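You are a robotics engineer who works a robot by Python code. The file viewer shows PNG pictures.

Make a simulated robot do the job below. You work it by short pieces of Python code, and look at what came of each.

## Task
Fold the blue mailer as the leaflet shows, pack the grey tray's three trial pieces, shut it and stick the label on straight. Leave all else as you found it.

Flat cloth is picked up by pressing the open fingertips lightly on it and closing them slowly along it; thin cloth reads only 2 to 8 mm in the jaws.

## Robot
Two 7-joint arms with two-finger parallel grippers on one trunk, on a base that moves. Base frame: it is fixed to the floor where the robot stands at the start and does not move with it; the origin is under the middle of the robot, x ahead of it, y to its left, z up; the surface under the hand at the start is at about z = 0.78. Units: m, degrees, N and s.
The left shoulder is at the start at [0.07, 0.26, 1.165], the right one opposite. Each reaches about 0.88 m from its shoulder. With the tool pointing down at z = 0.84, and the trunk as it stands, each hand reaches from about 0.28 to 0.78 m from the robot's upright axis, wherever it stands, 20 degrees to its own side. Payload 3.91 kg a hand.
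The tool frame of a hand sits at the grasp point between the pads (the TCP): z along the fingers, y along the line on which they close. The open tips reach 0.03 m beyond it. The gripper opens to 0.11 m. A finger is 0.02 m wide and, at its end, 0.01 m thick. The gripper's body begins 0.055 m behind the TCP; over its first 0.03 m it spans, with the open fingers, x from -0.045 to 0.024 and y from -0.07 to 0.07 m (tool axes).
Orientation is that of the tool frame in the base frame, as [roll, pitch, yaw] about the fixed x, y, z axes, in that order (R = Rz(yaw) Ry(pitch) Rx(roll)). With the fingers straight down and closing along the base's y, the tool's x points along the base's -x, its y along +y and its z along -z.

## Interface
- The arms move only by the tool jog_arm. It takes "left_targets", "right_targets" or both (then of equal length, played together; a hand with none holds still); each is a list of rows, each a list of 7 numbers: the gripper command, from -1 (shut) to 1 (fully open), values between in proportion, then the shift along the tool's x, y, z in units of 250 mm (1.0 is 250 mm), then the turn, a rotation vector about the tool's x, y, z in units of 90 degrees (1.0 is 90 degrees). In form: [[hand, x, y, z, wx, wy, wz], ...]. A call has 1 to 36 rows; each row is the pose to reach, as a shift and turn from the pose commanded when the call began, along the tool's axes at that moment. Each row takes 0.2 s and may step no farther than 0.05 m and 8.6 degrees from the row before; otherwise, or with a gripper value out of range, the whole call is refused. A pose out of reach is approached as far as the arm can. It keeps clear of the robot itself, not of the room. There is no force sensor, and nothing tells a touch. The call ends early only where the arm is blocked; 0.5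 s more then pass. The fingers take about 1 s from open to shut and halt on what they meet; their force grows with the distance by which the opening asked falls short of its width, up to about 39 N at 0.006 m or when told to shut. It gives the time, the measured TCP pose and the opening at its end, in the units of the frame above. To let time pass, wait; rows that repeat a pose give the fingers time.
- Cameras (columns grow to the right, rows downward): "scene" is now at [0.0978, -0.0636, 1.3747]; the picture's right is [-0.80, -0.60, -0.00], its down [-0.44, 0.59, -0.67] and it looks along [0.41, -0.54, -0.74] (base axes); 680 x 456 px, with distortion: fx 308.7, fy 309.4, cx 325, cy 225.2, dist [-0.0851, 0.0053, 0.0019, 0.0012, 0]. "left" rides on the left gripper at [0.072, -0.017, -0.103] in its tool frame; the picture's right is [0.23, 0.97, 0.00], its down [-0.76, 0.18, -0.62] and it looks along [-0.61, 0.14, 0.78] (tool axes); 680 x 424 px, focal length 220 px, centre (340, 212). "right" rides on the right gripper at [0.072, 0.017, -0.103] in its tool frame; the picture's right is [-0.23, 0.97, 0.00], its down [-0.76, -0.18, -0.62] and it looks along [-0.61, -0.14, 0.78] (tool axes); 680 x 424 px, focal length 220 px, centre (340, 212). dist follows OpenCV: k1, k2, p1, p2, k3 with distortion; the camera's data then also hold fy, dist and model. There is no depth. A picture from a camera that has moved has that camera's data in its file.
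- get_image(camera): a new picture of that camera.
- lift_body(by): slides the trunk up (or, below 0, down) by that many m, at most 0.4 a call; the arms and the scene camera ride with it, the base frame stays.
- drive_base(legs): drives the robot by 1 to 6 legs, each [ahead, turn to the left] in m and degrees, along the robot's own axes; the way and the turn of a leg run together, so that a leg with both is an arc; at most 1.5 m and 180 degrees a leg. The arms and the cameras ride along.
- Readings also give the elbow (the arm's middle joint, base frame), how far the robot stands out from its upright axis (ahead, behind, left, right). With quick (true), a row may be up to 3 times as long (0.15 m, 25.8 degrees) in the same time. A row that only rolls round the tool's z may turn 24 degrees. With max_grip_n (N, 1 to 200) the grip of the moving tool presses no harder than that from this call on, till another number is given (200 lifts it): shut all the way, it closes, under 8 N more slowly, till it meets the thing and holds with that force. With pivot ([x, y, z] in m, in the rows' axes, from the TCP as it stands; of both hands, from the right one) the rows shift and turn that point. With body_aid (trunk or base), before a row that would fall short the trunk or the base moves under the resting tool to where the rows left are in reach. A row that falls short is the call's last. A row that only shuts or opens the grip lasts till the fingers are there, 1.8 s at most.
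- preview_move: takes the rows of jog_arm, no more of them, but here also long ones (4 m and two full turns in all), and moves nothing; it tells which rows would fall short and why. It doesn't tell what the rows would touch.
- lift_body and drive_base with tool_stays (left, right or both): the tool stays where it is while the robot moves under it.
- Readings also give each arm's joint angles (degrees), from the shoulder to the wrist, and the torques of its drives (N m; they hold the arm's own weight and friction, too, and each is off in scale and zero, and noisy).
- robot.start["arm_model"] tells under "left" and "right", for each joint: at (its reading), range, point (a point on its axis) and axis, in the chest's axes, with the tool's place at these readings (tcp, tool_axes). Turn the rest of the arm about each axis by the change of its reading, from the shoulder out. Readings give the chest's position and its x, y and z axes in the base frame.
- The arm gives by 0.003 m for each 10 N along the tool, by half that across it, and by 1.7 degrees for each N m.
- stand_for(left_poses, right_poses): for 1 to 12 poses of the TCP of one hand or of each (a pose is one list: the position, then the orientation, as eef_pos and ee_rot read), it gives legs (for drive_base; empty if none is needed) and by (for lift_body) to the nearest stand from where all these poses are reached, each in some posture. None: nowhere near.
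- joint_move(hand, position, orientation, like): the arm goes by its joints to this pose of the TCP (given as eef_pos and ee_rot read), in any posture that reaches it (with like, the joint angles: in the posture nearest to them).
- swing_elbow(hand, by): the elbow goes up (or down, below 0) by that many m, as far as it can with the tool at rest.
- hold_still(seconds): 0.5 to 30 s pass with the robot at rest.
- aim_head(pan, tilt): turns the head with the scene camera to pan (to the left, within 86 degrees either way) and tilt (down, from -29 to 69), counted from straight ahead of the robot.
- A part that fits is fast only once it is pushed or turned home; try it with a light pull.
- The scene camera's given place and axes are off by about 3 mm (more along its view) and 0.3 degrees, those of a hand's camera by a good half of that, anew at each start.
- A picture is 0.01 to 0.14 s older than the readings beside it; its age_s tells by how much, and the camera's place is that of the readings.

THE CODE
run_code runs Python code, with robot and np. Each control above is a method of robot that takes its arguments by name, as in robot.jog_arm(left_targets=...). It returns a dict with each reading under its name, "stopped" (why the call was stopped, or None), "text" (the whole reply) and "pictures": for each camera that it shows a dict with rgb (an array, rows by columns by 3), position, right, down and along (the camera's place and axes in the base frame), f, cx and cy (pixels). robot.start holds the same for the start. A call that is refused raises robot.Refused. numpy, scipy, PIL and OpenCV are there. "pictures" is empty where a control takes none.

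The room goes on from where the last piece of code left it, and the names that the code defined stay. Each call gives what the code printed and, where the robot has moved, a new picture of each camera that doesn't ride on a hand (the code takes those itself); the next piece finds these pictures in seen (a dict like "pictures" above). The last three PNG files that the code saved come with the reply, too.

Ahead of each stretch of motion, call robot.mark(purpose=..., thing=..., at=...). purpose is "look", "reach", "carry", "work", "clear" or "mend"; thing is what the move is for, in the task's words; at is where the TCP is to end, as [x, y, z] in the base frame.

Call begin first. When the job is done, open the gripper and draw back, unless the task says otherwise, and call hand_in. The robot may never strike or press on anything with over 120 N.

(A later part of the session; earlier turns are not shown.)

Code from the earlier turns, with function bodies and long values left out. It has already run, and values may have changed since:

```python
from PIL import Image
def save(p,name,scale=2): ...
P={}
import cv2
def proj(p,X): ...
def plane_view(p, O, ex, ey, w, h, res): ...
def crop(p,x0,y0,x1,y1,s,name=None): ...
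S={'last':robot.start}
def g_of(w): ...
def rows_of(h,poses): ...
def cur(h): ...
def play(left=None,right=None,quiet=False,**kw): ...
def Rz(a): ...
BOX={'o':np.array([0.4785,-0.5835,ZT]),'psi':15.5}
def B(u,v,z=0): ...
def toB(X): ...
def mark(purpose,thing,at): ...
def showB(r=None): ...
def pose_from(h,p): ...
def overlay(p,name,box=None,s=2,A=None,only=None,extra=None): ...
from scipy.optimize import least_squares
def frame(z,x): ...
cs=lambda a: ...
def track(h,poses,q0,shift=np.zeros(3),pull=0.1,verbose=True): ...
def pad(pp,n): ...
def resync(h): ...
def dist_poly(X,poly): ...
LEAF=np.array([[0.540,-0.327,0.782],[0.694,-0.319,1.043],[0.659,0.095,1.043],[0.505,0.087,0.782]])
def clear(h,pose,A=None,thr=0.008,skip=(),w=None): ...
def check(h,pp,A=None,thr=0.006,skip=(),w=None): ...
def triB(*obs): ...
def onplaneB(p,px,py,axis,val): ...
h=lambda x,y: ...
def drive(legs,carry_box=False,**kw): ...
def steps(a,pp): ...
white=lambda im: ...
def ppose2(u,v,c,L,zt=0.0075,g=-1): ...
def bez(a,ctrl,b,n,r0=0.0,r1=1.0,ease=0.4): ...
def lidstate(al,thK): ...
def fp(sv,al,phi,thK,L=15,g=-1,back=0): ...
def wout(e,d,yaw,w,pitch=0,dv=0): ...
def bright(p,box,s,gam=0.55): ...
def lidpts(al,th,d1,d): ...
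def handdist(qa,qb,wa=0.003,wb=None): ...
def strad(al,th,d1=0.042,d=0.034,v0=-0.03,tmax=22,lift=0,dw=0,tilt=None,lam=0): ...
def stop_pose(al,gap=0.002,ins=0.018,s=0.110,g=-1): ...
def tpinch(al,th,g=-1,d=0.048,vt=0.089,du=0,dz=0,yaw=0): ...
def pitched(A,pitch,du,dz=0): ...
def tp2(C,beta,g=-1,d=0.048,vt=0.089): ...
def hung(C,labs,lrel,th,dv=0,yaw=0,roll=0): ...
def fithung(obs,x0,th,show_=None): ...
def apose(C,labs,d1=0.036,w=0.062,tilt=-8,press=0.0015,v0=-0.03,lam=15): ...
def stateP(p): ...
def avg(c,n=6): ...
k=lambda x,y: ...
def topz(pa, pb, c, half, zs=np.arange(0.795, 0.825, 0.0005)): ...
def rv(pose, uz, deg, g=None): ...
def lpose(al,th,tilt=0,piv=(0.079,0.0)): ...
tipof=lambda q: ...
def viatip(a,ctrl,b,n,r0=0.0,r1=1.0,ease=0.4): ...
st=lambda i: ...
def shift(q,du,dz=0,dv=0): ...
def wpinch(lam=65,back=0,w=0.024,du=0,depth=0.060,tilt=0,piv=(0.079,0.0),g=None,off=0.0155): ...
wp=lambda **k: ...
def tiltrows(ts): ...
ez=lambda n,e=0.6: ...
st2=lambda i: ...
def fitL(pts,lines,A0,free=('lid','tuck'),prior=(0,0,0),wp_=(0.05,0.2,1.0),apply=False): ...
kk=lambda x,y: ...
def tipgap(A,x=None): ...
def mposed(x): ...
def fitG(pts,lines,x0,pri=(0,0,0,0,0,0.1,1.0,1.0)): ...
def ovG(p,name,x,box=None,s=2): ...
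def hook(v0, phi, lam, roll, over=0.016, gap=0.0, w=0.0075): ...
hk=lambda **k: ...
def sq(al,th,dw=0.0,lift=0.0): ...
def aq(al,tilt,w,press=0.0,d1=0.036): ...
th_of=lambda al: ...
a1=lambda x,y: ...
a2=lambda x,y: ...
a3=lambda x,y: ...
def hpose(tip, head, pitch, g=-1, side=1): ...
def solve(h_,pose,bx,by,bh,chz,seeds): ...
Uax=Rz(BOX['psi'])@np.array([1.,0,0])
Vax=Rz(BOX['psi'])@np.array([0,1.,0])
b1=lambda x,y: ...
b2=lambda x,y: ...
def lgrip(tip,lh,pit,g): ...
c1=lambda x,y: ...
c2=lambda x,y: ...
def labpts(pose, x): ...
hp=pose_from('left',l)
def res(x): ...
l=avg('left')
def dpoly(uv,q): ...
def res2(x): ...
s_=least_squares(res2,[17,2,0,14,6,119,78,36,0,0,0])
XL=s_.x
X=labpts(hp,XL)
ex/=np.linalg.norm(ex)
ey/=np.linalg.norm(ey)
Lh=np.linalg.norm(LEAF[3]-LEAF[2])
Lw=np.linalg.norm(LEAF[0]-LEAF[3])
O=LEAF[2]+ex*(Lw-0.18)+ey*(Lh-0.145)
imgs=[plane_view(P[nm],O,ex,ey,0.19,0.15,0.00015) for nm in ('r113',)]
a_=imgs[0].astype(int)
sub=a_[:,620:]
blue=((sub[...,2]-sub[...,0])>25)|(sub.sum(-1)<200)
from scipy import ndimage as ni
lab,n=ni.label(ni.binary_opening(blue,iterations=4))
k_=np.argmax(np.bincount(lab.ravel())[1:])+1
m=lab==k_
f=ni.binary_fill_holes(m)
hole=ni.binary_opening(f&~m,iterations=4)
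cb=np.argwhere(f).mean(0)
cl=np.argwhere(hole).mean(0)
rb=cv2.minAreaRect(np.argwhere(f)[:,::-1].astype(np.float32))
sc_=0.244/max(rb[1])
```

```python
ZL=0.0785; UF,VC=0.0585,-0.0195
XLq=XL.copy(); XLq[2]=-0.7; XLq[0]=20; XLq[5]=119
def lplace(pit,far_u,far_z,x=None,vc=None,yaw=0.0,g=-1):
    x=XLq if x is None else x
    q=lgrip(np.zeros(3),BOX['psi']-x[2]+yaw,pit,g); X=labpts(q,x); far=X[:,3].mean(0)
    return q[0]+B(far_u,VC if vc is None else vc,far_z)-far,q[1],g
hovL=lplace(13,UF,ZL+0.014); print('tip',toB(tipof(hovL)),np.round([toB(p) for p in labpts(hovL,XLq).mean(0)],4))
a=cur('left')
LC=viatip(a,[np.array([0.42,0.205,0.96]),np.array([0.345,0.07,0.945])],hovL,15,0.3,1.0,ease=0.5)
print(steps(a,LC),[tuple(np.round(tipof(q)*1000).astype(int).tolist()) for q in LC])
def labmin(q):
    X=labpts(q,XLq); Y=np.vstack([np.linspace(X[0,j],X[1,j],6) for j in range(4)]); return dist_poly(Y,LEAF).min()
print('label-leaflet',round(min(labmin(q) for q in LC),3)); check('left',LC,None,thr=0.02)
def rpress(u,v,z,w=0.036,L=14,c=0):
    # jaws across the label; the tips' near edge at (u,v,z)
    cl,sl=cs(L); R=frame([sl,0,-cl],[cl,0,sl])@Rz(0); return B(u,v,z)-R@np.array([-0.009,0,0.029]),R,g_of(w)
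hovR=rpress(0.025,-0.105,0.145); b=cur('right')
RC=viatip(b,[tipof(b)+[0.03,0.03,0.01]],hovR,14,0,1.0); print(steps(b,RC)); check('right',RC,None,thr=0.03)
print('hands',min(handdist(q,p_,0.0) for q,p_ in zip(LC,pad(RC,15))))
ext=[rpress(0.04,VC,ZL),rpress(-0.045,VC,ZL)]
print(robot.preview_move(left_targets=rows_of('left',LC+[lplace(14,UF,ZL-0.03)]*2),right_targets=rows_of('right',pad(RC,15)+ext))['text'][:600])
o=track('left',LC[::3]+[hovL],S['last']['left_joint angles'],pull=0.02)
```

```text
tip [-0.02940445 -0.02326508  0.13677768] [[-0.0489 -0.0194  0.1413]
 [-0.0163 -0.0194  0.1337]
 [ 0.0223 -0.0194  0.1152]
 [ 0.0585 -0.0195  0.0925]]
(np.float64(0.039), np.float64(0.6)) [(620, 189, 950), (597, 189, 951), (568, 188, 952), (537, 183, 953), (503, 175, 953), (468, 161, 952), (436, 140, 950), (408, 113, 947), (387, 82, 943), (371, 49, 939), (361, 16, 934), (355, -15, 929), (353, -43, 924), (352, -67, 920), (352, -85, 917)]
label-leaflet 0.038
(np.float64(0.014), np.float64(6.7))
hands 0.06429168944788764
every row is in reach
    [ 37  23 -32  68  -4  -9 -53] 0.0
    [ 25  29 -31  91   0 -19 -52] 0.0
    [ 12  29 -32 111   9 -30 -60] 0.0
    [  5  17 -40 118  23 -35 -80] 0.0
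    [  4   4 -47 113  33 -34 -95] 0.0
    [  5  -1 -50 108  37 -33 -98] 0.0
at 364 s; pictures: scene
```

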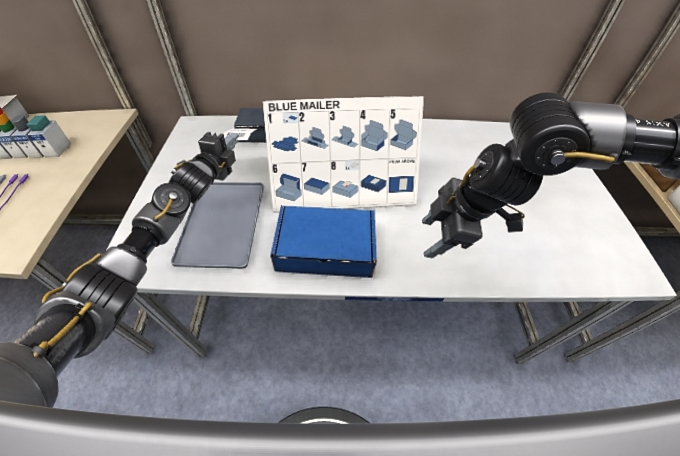

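```python
LC=viatip(a,[np.array([0.39,0.215,0.96]),np.array([0.345,0.085,0.945])],hovL,15,0.3,1.0,ease=0.5)
print(steps(a,LC),round(min(labmin(q) for q in LC),3))
t=robot.preview_move(left_targets=rows_of('left',LC),right_targets=rows_of('right',pad(RC,15)))['text']; print(t[:200])
if t.startswith('every'):
    mark('carry','label: to the lid of the mailer',hovL[0])
    r=play(left=LC,right=RC); showB(); print([x for x in r['text'].split('\n') if 'reach' in x])
    P['s114']=avg('scene',10); P['l114']=avg('left'); P['r114']=avg('right'); save(P['l114'],'l114.png'); save(P['r114'],'r114.png')
    crop(P['s114'],255,180,395,290,9,'c1.png')
```

```text
(np.float64(0.04), np.float64(0.6)) 0.05
every row is in reach
t 367.6 stopped None
  left [0.3279, -0.0768, 0.9241] [102.6, 3.2, 73.9] w 0.0 err mm [ 3.4 -0.6  0.8] deg [-0.2  0.   0.3]
     q [3.2, -4.2, -45.9, 107.9, 34.1, -32.2, -100.5] tq [10.78, -10.6, -1.35, 7.57, -0.5, 1.33, 0.1] elb [-0.08, 0.1484, 0.8819]
  right [0.4057, -0.1697, 0.9541] [-179.8, -14.1, -3.8] w 0.0356 err mm [ 2.9  0.5 -1.2] deg [ 0.2 -0.1  0.2]
     q [100.8, 10.4, -118.5, 89.1, -61.6, -2.9, -7.1] tq [28.97, 0.07, 7.63, -2.23, 0.17, -0.52, -0.05] elb [0.2535, -0.3621, 1.3087]
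  base [-0.1911, -0.0603, 0.3] chest [-0.1911, -0.0621, 1.253] out [0.664, 0.284, 0.324, 0.376]
  B left tcp [-54.5 -17.  144.1] tip [-25.9 -23.5 137.6] errB [ 3.4 -0.4  0.8] w 0.0
  B right tcp [  29.5 -104.3  174.1] tip [  36.9 -104.2  145. ] errB [ 2.8  0.7 -1.2] w 0.0356
[]
at 368 s; pictures: scene, l114.png, r114.png, c1.png
```

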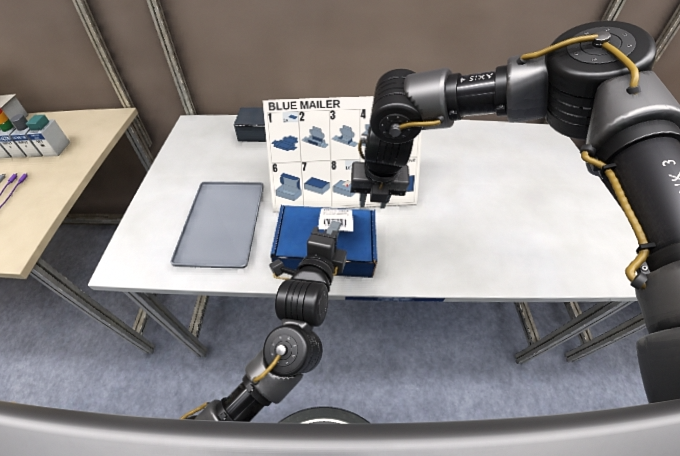

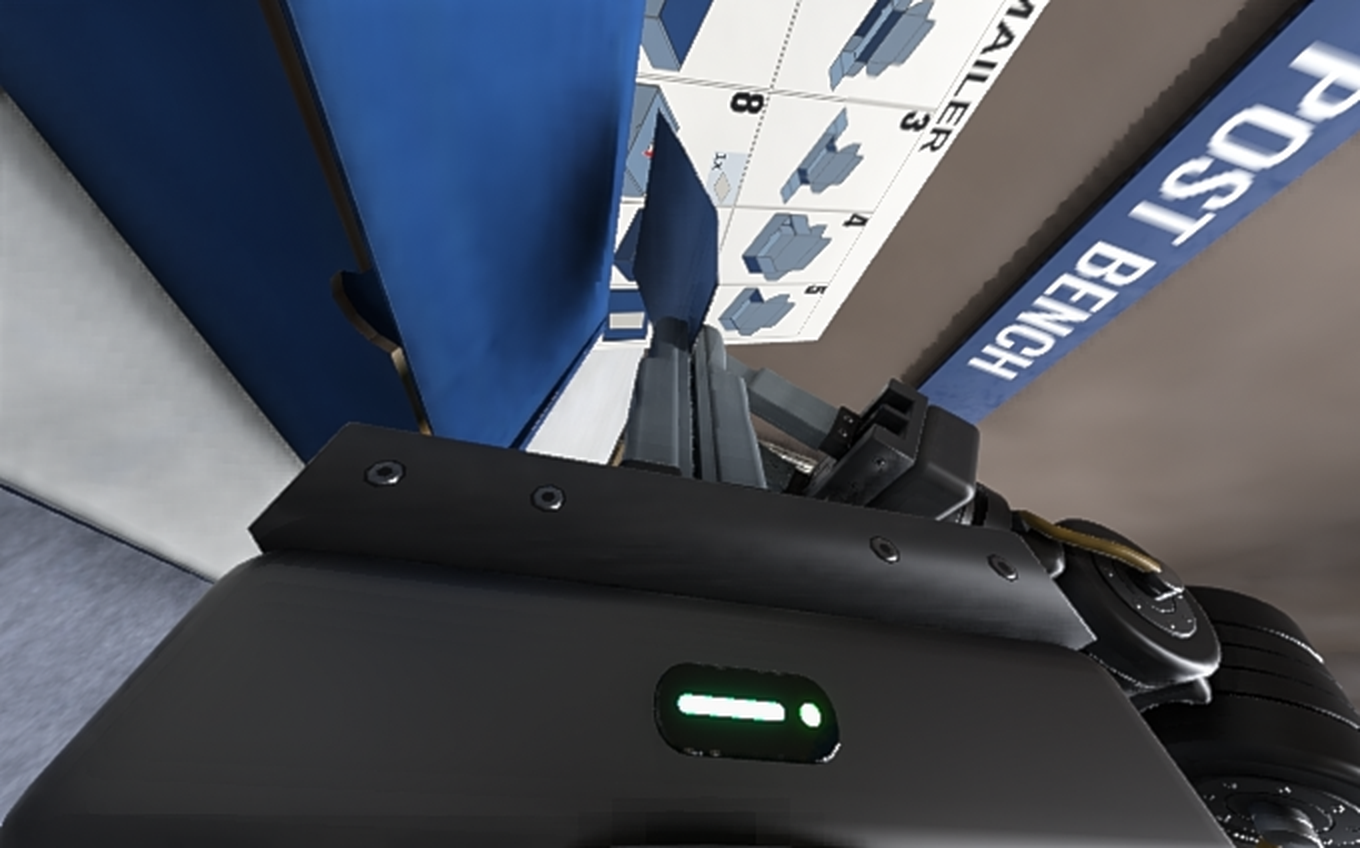

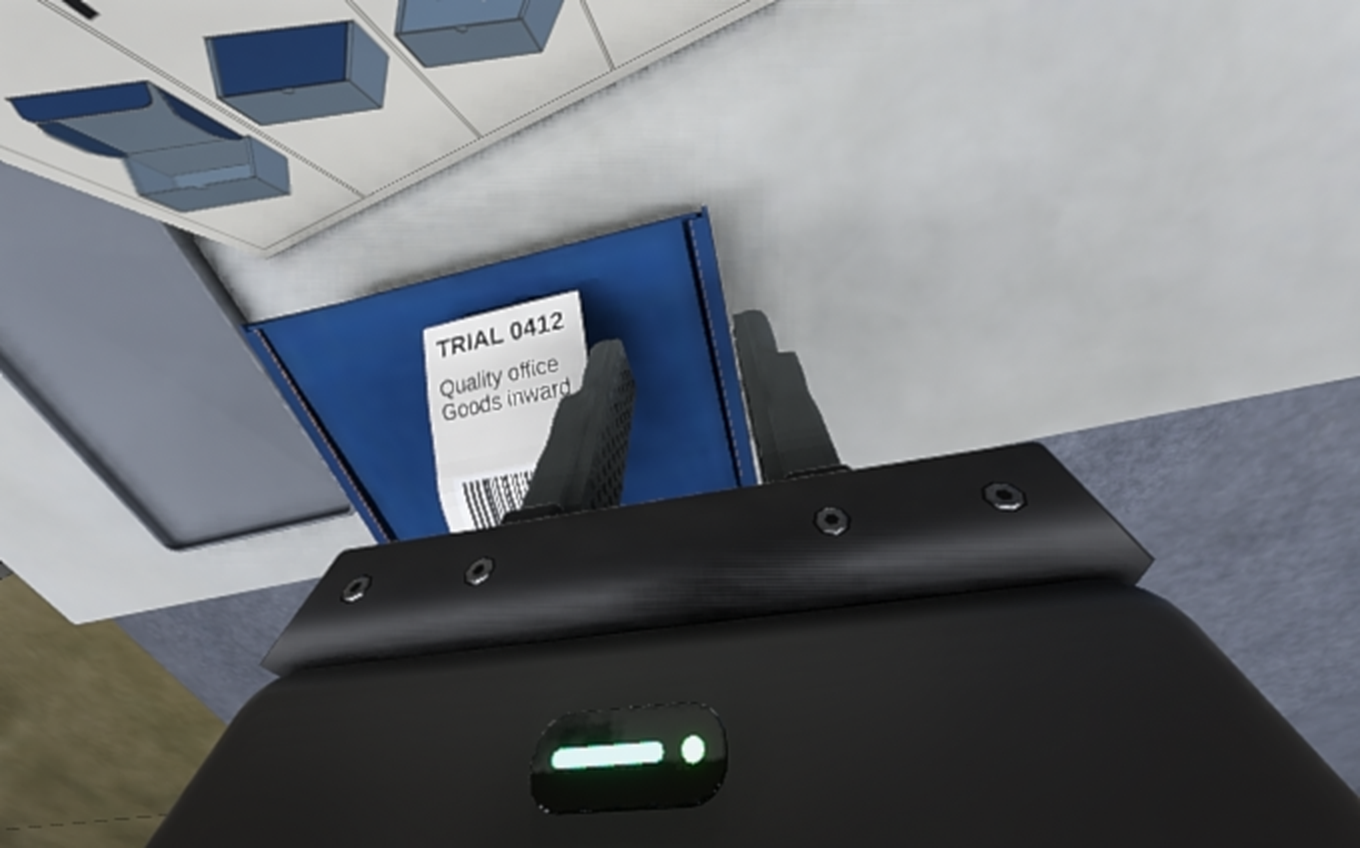

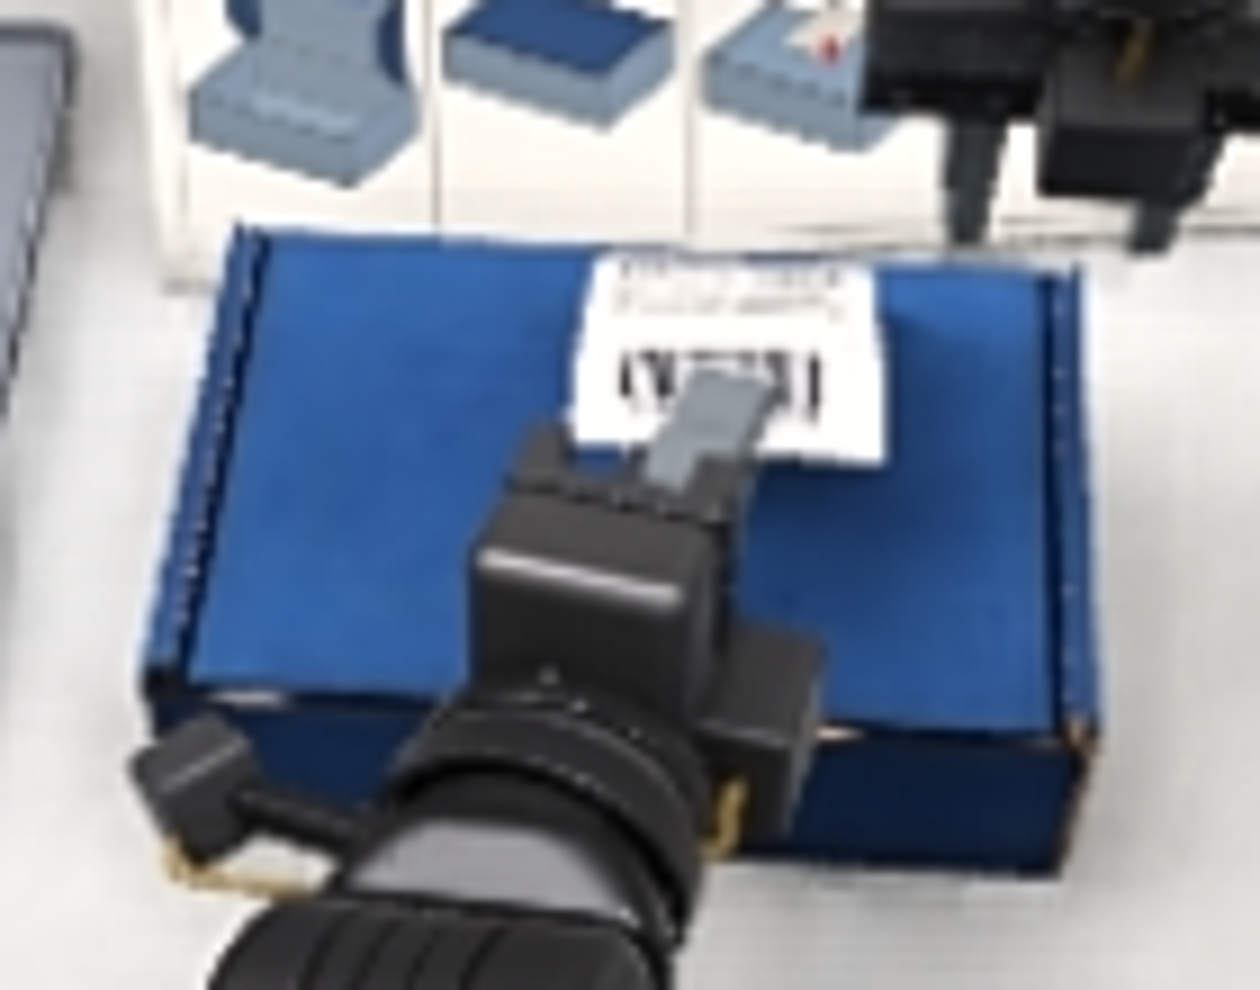

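```python
r_=P['r114']; l=P['l114']
def edgepts(p,a_,b_,n=14,half=3.5,chan=None):
    from scipy.ndimage import map_coordinates
    im=p['rgb'].astype(float); im=im[...,0] if chan is None else chan(im); a_,b_=np.array(a_),np.array(b_); d=(b_-a_)/np.linalg.norm(b_-a_); nn=np.array([-d[1],d[0]]); out=[]
    ts=np.arange(-half,half+.01,0.1)
    for t in np.linspace(0.08,0.92,n):
        c=a_+(b_-a_)*t; prof=np.mean([map_coordinates(im,[(c+k_*d)[1]+ts*nn[1],(c+k_*d)[0]+ts*nn[0]],order=1) for k_ in (-1.5,-0.5,0.5,1.5)],0)
        g=np.abs(np.gradient(prof)); g=np.maximum(g-0.4*g.max(),0); out.append(c+nn*(g@ts)/g.sum())
    return np.array(out)
def lineB(p,a_,b_,z,axis,**k):
    E=edgepts(p,a_,b_,**k); X=np.array([onplaneB(p,*q,2,z) for q in E]); i=1-axis
    co=np.polyfit(X[:,i],X[:,axis],1); return co,np.std(X[:,axis]-np.polyval(co,X[:,i])),X
print('far corners',triB((r_,*h(423,329)),(l,*h(660,110))),triB((r_,*h(578,290)),(l,*h(636,274))))
co,sd,_=lineB(r_,h(270,321),h(690,214),0.0785,0); print('back edge u at v=-20: %.1f angle %.2f sd %.2f'%(np.polyval(co,-20),-np.degrees(np.arctan(co[0])),sd))
co,sd,_=lineB(r_,h(708,215),h(733,350),0.0785,1); print('right edge v at u=50: %.1f angle %.2f sd %.2f'%(np.polyval(co,50),np.degrees(np.arctan(co[0])),sd))
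co,sd,_=lineB(r_,h(248,332),h(375,535),0.0785,1); print('left edge v at u=50: %.1f angle %.2f sd %.2f'%(np.polyval(co,50),np.degrees(np.arctan(co[0])),sd))
for z in (0.091,0.094,0.097):
    co,sd,_=lineB(r_,h(423,329),h(578,290),z,0); print(z,'label far u %.1f angle %.2f sd %.2f'%(np.polyval(co,-20),-np.degrees(np.arctan(co[0])),sd),onplaneB(r_,*h(423,329),2,z),onplaneB(r_,*h(578,290),2,z))
X=labpts(pose_from('left',l),XLq); print(np.round([[toB(p)*1000 for p in row] for row in X],1)); print(proj(l,X[:,3])*2+0.5, proj(r_,X[0])*2+0.5, proj(r_,X[1])*2+0.5)
s=P['s114']; k9=lambda x,y:(255+x/9-0.5,180+y/9-0.5)
co,sd,_=lineB(s,k9(570,446),k9(886,466),0.1425,0,half=2); print('scene near edge u %.1f angle %.2f'%(np.polyval(co,-20),-np.degrees(np.arctan(co[0]))), onplaneB(s,*k9(570,446),2,0.1425),onplaneB(s,*k9(886,466),2,0.1425))
```

```text
far corners (array([59. , 16.4, 93.8]), [array([-0.45, -0.03]), array([-0.35,  0.36])]) (array([ 61. , -60.2,  94.8]), [array([-1.47, -0.56]), array([-0.63,  1.1 ])])
back edge u at v=-20: 79.2 angle 0.34 sd 0.09
right edge v at u=50: -122.7 angle 0.75 sd 0.23
left edge v at u=50: 119.7 angle -0.40 sd 0.70
0.091 label far u 59.6 angle 1.02 sd 0.08 [58.7 17.9 91. ] [ 60.  -60.2  91. ]
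0.094 label far u 59.8 angle 1.06 sd 0.08 [58.9 15.8 94. ] [ 60.2 -61.1  94. ]
0.097 label far u 60.0 angle 1.07 sd 0.08 [59.1 13.7 97. ] [ 60.4 -62.   97. ]
[[[-45.4  18.7 141.1]
  [-12.8  18.9 133.6]
  [ 25.8  19.1 115.1]
  [ 62.   19.2  92.4]]

 [[-45.  -58.2 141.3]
  [-12.4 -58.  133.8]
  [ 26.2 -57.9 115.3]
  [ 62.4 -57.7  92.6]]]
[[659.6797921   99.46      ]
 [632.54511233 269.37219736]] [[459.10827054 573.34270783]
 [437.00757859 506.22365278]
 [422.23540273 412.52155796]
 [415.55093657 323.20054611]] [[617.35536126 550.77736619]
 [599.12607175 478.82369506]
 [582.19989828 379.66849926]
 [570.05429674 286.1586233 ]]
scene near edge u -41.8 angle -0.77 [-42.6  14.4 142.5] [-42.8 -61.9 142.5]
at 368 s; pictures: none, as the robot has not moved
```

```python
a=cur('left'); far=labpts(a,XLq)[:,3].mean(0)
Q=Rz(-0.6); c0=(far+Q@(a[0]-far)+0.0018*Vax-0.0008*Uax,Q@a[1],-1)
tipz=0.1376
lay=[shift(c0,du,dz) for du,dz in ((0,-0.005),(0,-0.011),(-0.0003,-0.0165),(-0.0035,-0.0235),(-0.0062,-0.0305),(-0.0082,-0.037),(-0.0094,-0.042),(-0.0098,-0.0448))]
print(steps(a,lay),toB(tipof(lay[-1])),clear('left',lay[-1],None,0.012))
hov2=shift(rpress(0.040,VC-0.0015,ZL+0.028),-0.0025); b=cur('right')
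RD=viatip(b,[B(0.045,-0.045,0.142)],hov2,8); print(min(handdist(q,p_,0.0) for q,p_ in zip(lay,RD)),[np.round(toB(tipof(q))*1000).tolist() for q in RD])
t=robot.preview_move(left_targets=rows_of('left',lay),right_targets=rows_of('right',RD))['text']; print(t[:200])
if t.startswith('every'):
    mark('carry','label: lay it on the lid',lay[-1][0])
    r=play(left=lay,right=RD); showB(); print([x for x in r['text'].split('\n') if 'reach' in x])
    P['l115']=avg('left'); P['r115']=avg('right'); save(P['l115'],'l115.png'); save(P['r115'],'r115.png')
```

```text
(np.float64(0.008), np.float64(0.6)) [-0.04003906 -0.02054435  0.09197768] ['f-/F 6', 'f-/lid 3', 'f-/tuck 5']
0.06295234079614401 [[36.0, -96.0, 145.0], [38.0, -85.0, 144.0], [40.0, -72.0, 141.0], [42.0, -59.0, 136.0], [44.0, -46.0, 130.0], [45.0, -35.0, 123.0], [46.0, -27.0, 115.0], [46.0, -21.0, 108.0]]
every row is in reach
t 369.5 stopped None
  left [0.3182, -0.0736, 0.8794] [102.8, 3.1, 73.2] w 0.0 err mm [ 4.  -1.2  0.9] deg [-0.   0.2  0.2]
     q [1.0, -1.3, -46.3, 103.0, 31.0, -25.5, -94.7] tq [10.72, -8.79, -1.4, 7.58, -0.32, 1.55, 0.13] elb [-0.0937, 0.1665, 0.8736]
  right [0.4239, -0.0858, 0.9136] [-179.8, -14.0, -3.9] w 0.0356 err mm [ 2.8  1.5 -3.2] deg [ 0.2 -0.   0.1]
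     q [94.6, -3.2, -119.1, 70.9, -60.8, -0.2, -9.4] tq [28.63, -0.27, 6.87, -1.61, 0.29, -0.57, -0.01] elb [0.2567, -0.2721, 1.2691]
  base [-0.1911, -0.0603, 0.3] chest [-0.1909, -0.0623, 1.253] out [0.683, 0.284, 0.328, 0.323]
  B left tcp [-64.4 -14.5  99.4] tip [-35.9 -21.3  92.8] errB [ 4.1 -0.9  0.9] w 0.0
  B right tcp [ 41.9 -19.3 133.6] tip [ 49.2 -19.2 104.5] errB [ 2.7  1.7 -3.2] w 0.0356
[]
at 370 s; pictures: scene, l115.png, r115.png
```

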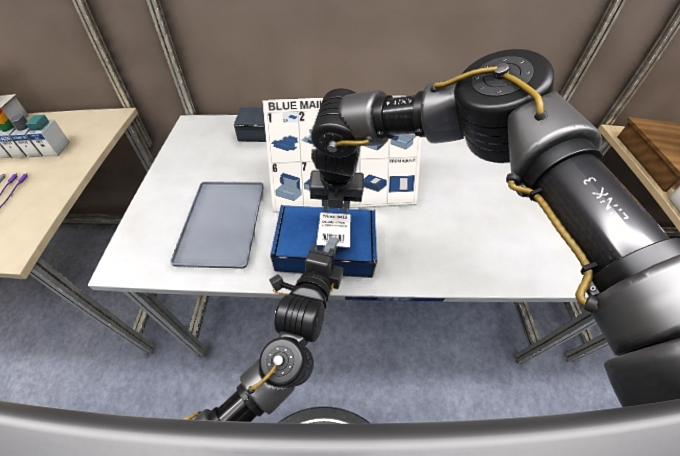

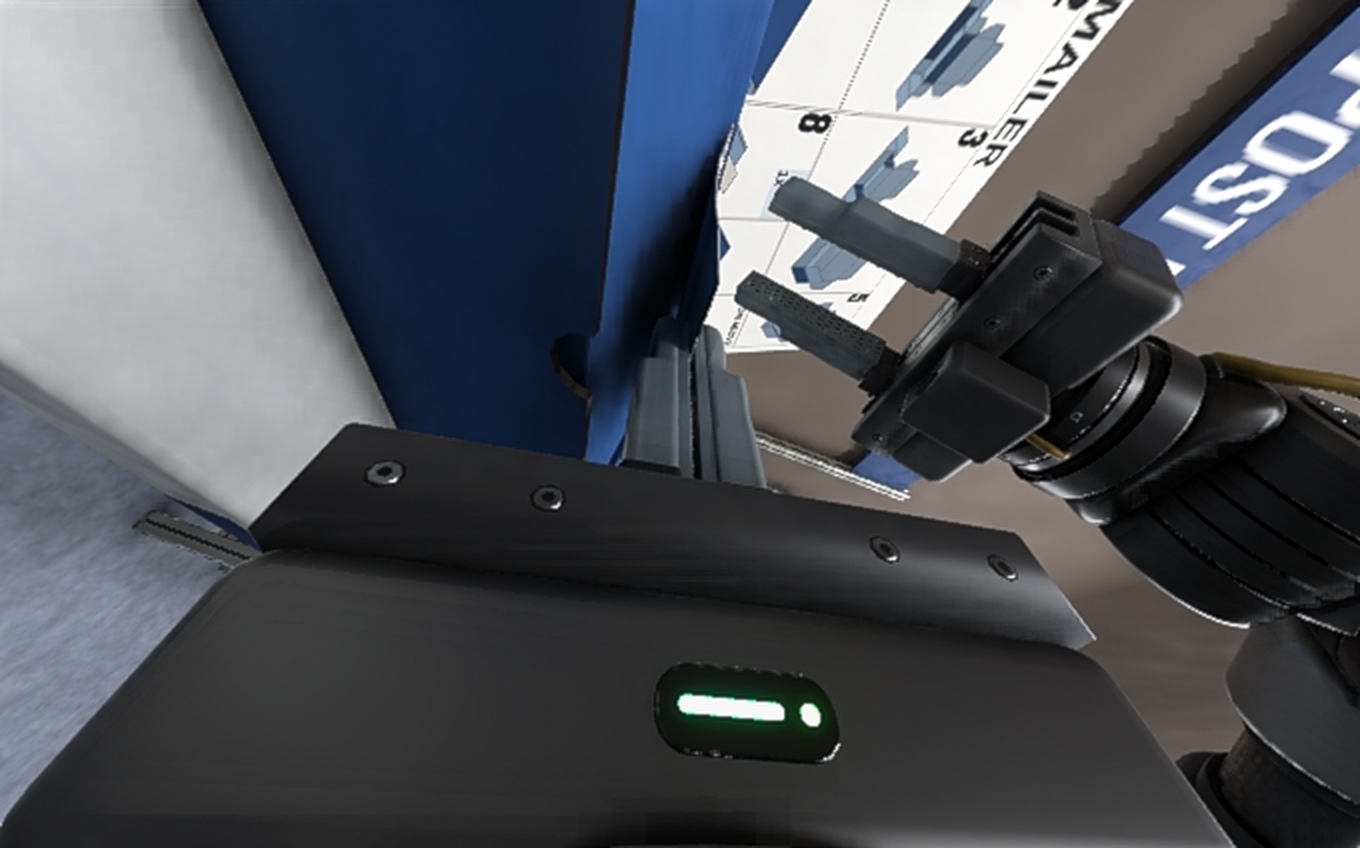

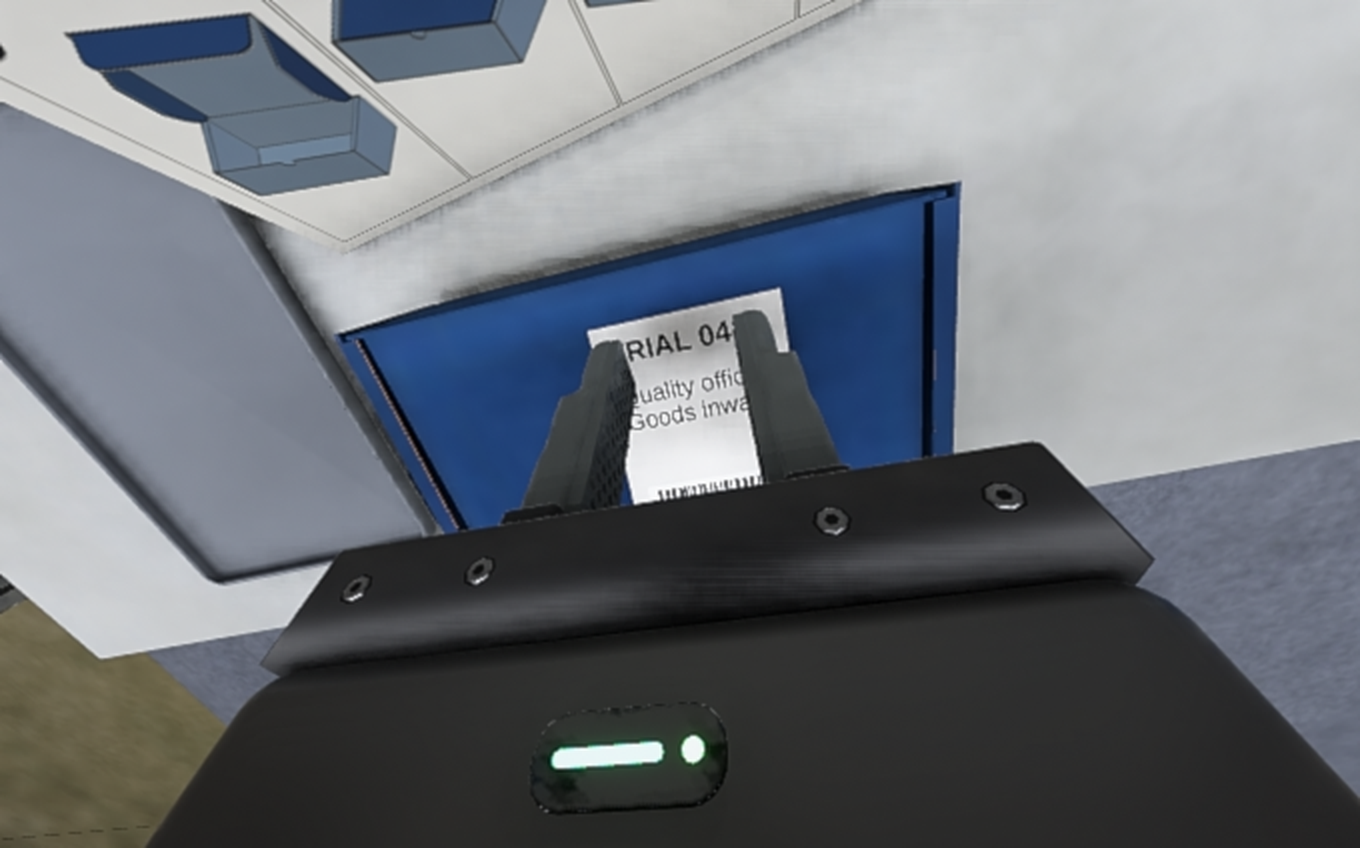

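```python
r_=P['r115']
co,sd,_=lineB(r_,h(380,331),h(920,198),0.0785,0,half=2,chan=lambda im:im[...,2]); print('hinge u at v=-20: %.1f angle %.2f sd %.2f'%(np.polyval(co,-20),-np.degrees(np.arctan(co[0])),sd))
co,sd,_=lineB(r_,h(960,195),h(953,445),0.0785,1); print('right edge v at u=50: %.1f angle %.2f sd %.2f'%(np.polyval(co,50),np.degrees(np.arctan(co[0])),sd))
print('corners',onplaneB(r_,*h(337,336),2,0.0785),onplaneB(r_,*h(961,182),2,0.0785))
co,sd,_=lineB(r_,h(588,330),h(780,288),0.079,0); print('label far u %.1f angle %.2f sd %.2f'%(np.polyval(co,-20),-np.degrees(np.arctan(co[0])),sd),onplaneB(r_,*h(587,330),2,0.079),onplaneB(r_,*h(780,288),2,0.079))
P['s115']=avg('scene',10); crop(P['s115'],255,180,395,290,9,'c1.png'); bright(P['l115'],(290,40,400,200),7,0.7).save('c2.png')
```

```text
hinge u at v=-20: 77.0 angle 0.42 sd 0.05
right edge v at u=50: -121.3 angle 0.26 sd 0.08
corners [ 77.  122.4  78.5] [  79.3 -121.5   78.5]
label far u 57.9 angle 0.38 sd 0.03 [57.8 18.  79. ] [ 57.9 -58.5  79. ]
at 370 s; pictures: c1.png, c2.png
```

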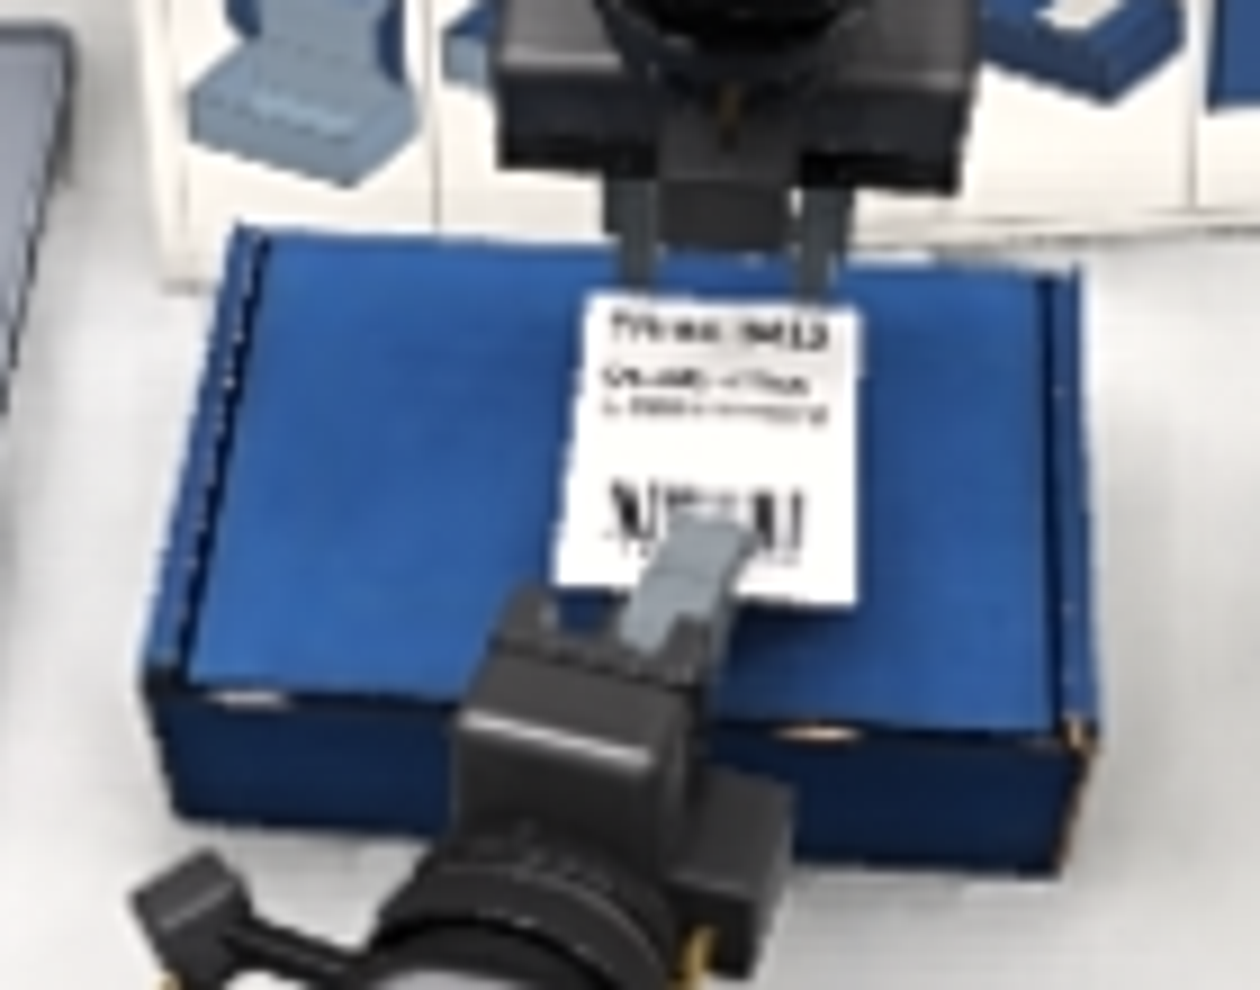

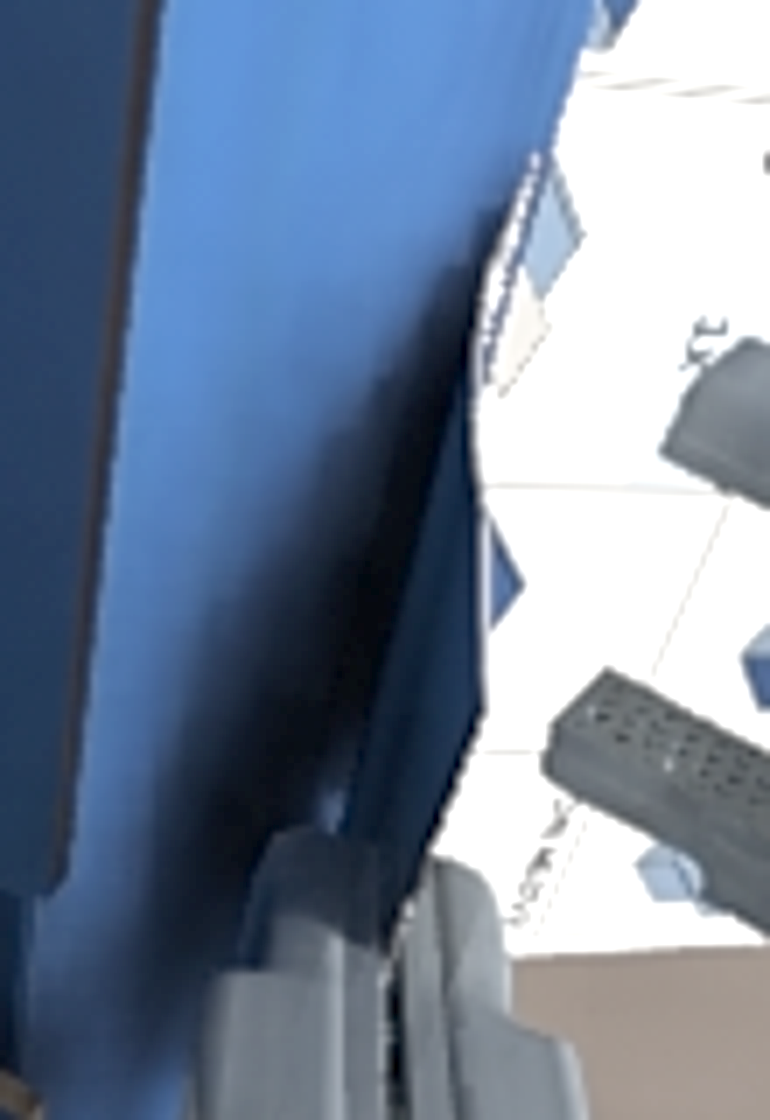

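```python
b=cur('right')
pp=[shift(b,du,dz,-0.001) for du,dz in ((0.002,-0.010),(0.003,-0.019),(0.003,-0.025),(0.003,-0.0285),(0.003,-0.0285))]
mark('work','label: press its far end on the lid',pp[-1][0])
r=play(right=pp); showB()
P['l116']=avg('left'); P['r116']=avg('right'); save(P['r116'],'r116.png'); bright(P['l116'],(290,40,430,200),7,0.7).save('c2.png')
```

```text
t 370.6 stopped None
  left [0.3182, -0.0735, 0.8798] [102.9, 3.1, 73.3] w 0.0 err mm [ 4.  -1.1  1.3] deg [-0.   0.3  0.3]
     q [1.1, -1.4, -46.2, 103.0, 31.1, -25.5, -94.8] tq [10.81, -10.7, -1.61, 7.99, -0.32, 1.47, 0.12] elb [-0.0935, 0.1686, 0.8774]
  right [0.426, -0.0854, 0.8895] [-179.8, -14.1, -3.8] w 0.0356 err mm [2.  3.1 1.2] deg [ 0.2 -0.1  0.2]
     q [91.7, -4.2, -120.5, 67.3, -59.0, -0.9, -11.3] tq [26.23, -0.22, 5.58, -2.03, 0.31, -0.53, -0.13] elb [0.2569, -0.2675, 1.2495]
  base [-0.1911, -0.0603, 0.3] chest [-0.1911, -0.0625, 1.2523] out [0.686, 0.284, 0.328, 0.323]
  B left tcp [-64.4 -14.4  99.8] tip [-35.9 -21.2  93.1] errB [ 4.1 -0.8  1.3] w 0.0
  B right tcp [ 44.  -18.8 109.5] tip [ 51.3 -18.7  80.4] errB [1.8 3.2 1.2] w 0.0356
at 371 s; pictures: scene, r116.png, c2.png
```

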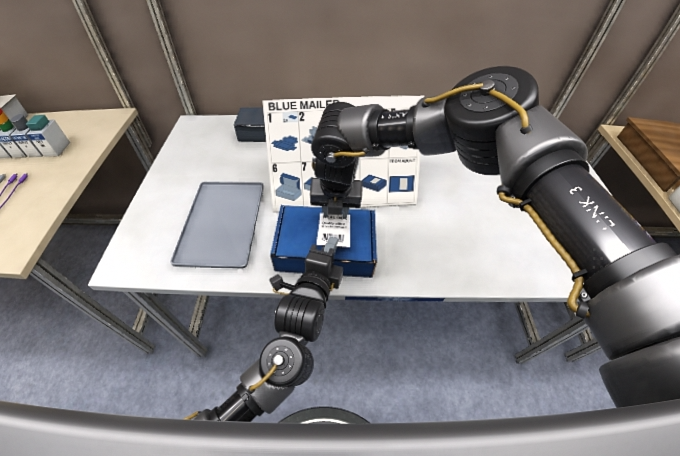

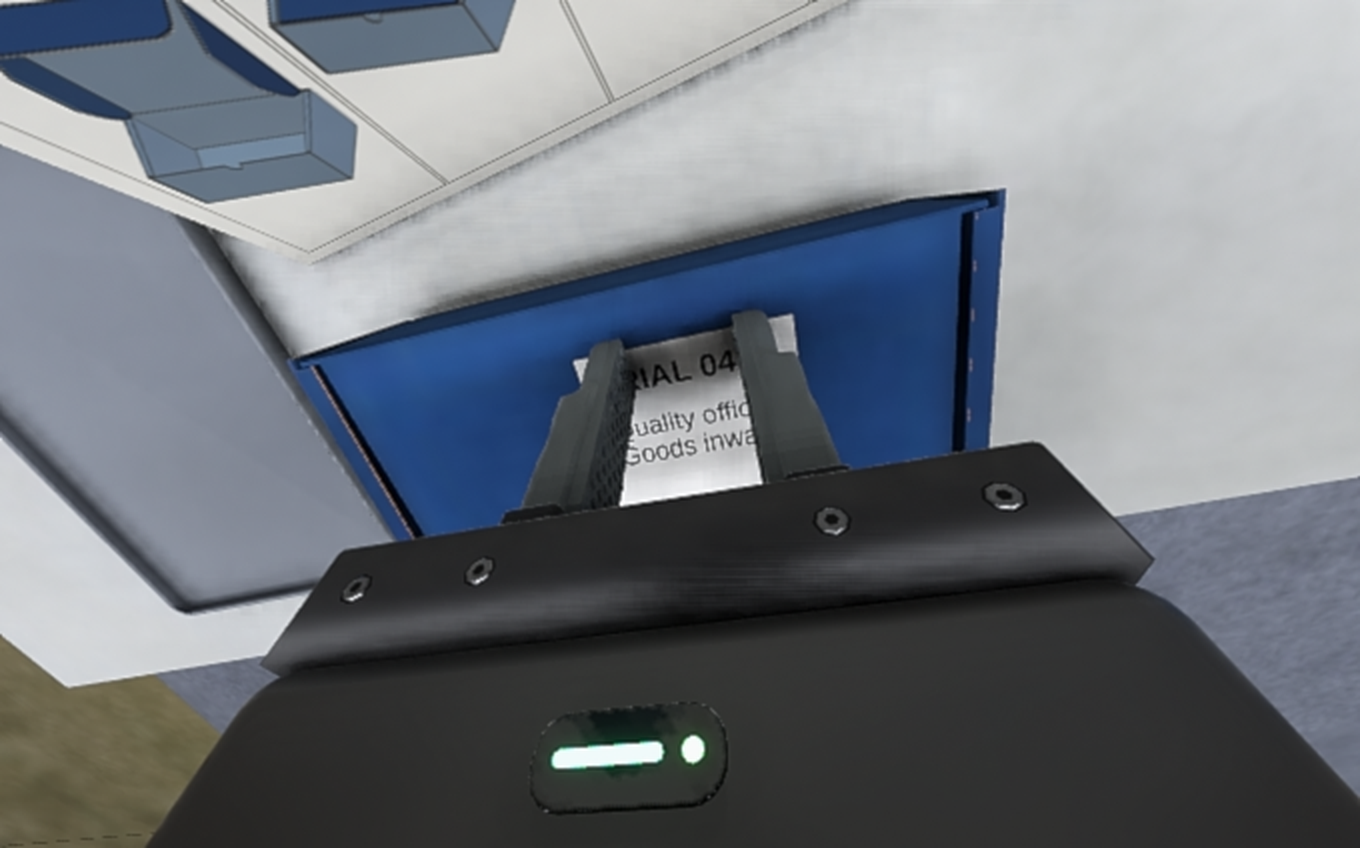

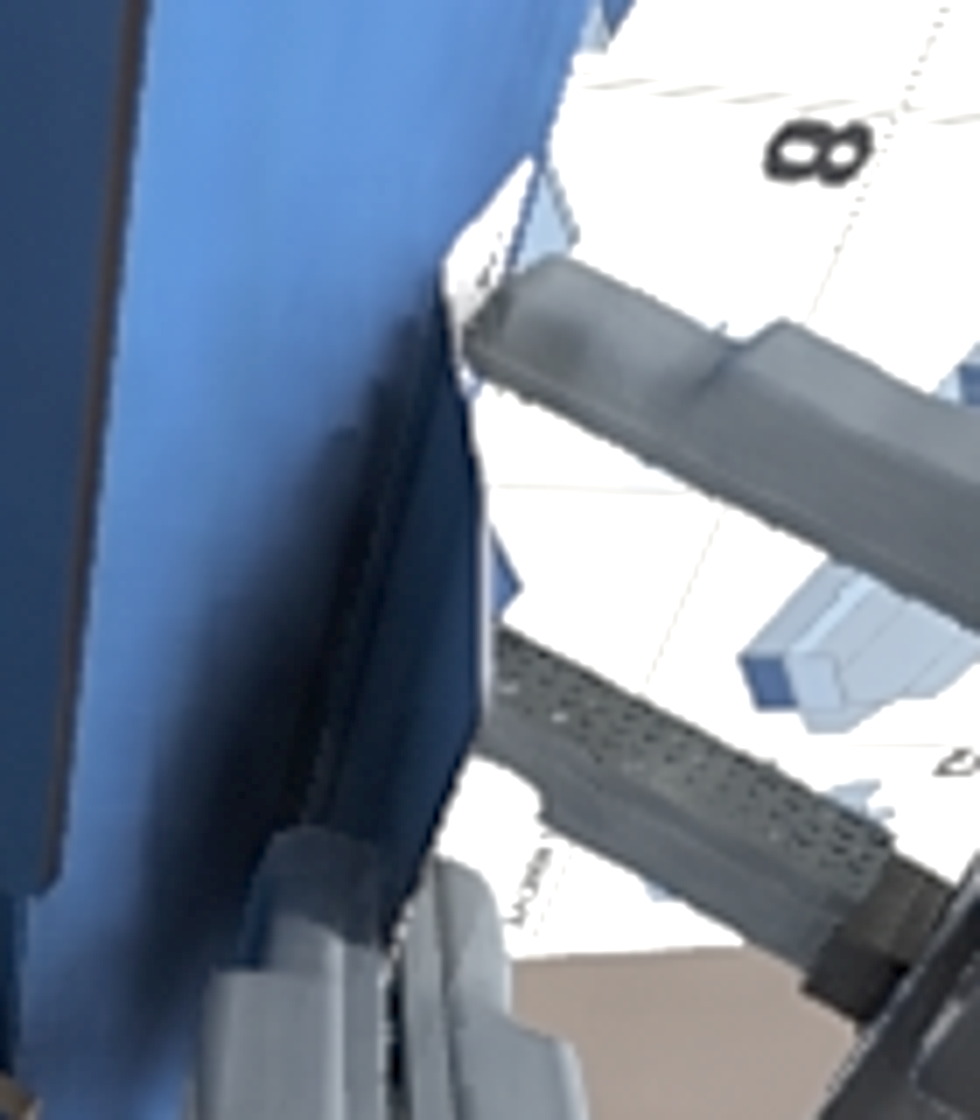

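```python
a=cur('left'); b=cur('right'); b2=shift(b,0,-0.002)
o=(a[0]+[0,0,0.003],a[1],g_of(0.007))
pp=[o,o]+[(o[0]-o[1][:,2]*d_+[0,0,-0.1*min(d_,0.03)],o[1],o[2]) for d_ in (0.007,0.017,0.03,0.045,0.058)]
print([clear('left',q,None,0.004) for q in pp])
t=robot.preview_move(left_targets=rows_of('left',pp))['text']; print(t[:200])
if t.startswith('every'):
    mark('clear','label: left fingers out from under it',pp[-1][0])
    r=play(left=pp,right=[b2]); showB(); print([x for x in r['text'].split('\n') if 'reach' in x])
    P['l117']=avg('left'); P['s117']=avg('scene',8); save(P['l117'],'l117.png'); crop(P['s117'],255,180,395,290,9,'c1.png')
```

```text
[['f-/lid 3'], ['f-/lid 3'], ['f-/lid 4', 'f-/tuck 4'], [], [], [], []]
every row is in reach
t 372.6 stopped None
  left [0.2614, -0.0556, 0.8916] [102.9, 2.9, 73.3] w 0.0063 err mm [ 1.1 -0.4  0.4] deg [0.2 0.2 0.3]
     q [-6.4, 1.4, -48.7, 113.3, 34.8, -25.9, -100.8] tq [7.06, -8.63, -2.03, 7.31, -0.44, 1.5, 0.13] elb [-0.1424, 0.1823, 0.8749]
  right [0.4269, -0.0839, 0.8896] [-179.8, -14.2, -3.7] w 0.0355 err mm [2.9 4.6 3.3] deg [ 0.2 -0.2  0.3]
     q [91.7, -4.0, -120.4, 67.7, -58.9, -1.3, -11.1] tq [22.77, -0.21, 3.82, -0.23, -0.08, 0.25, -0.02] elb [0.2533, -0.2664, 1.2517]
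  base [-0.1911, -0.0603, 0.3] chest [-0.1915, -0.0623, 1.2523] out [0.685, 0.284, 0.332, 0.323]
  B left tcp [-122.3   -0.4  111.6] tip [-93.8  -7.2 104.9] errB [ 1.2 -0.3  0.4] w 0.0063
  B right tcp [ 44.8 -17.2 109.6] tip [ 52.1 -17.1  80.5] errB [2.6 4.8 3.3] w 0.0355
[]
at 373 s; pictures: scene, l117.png, c1.png
```

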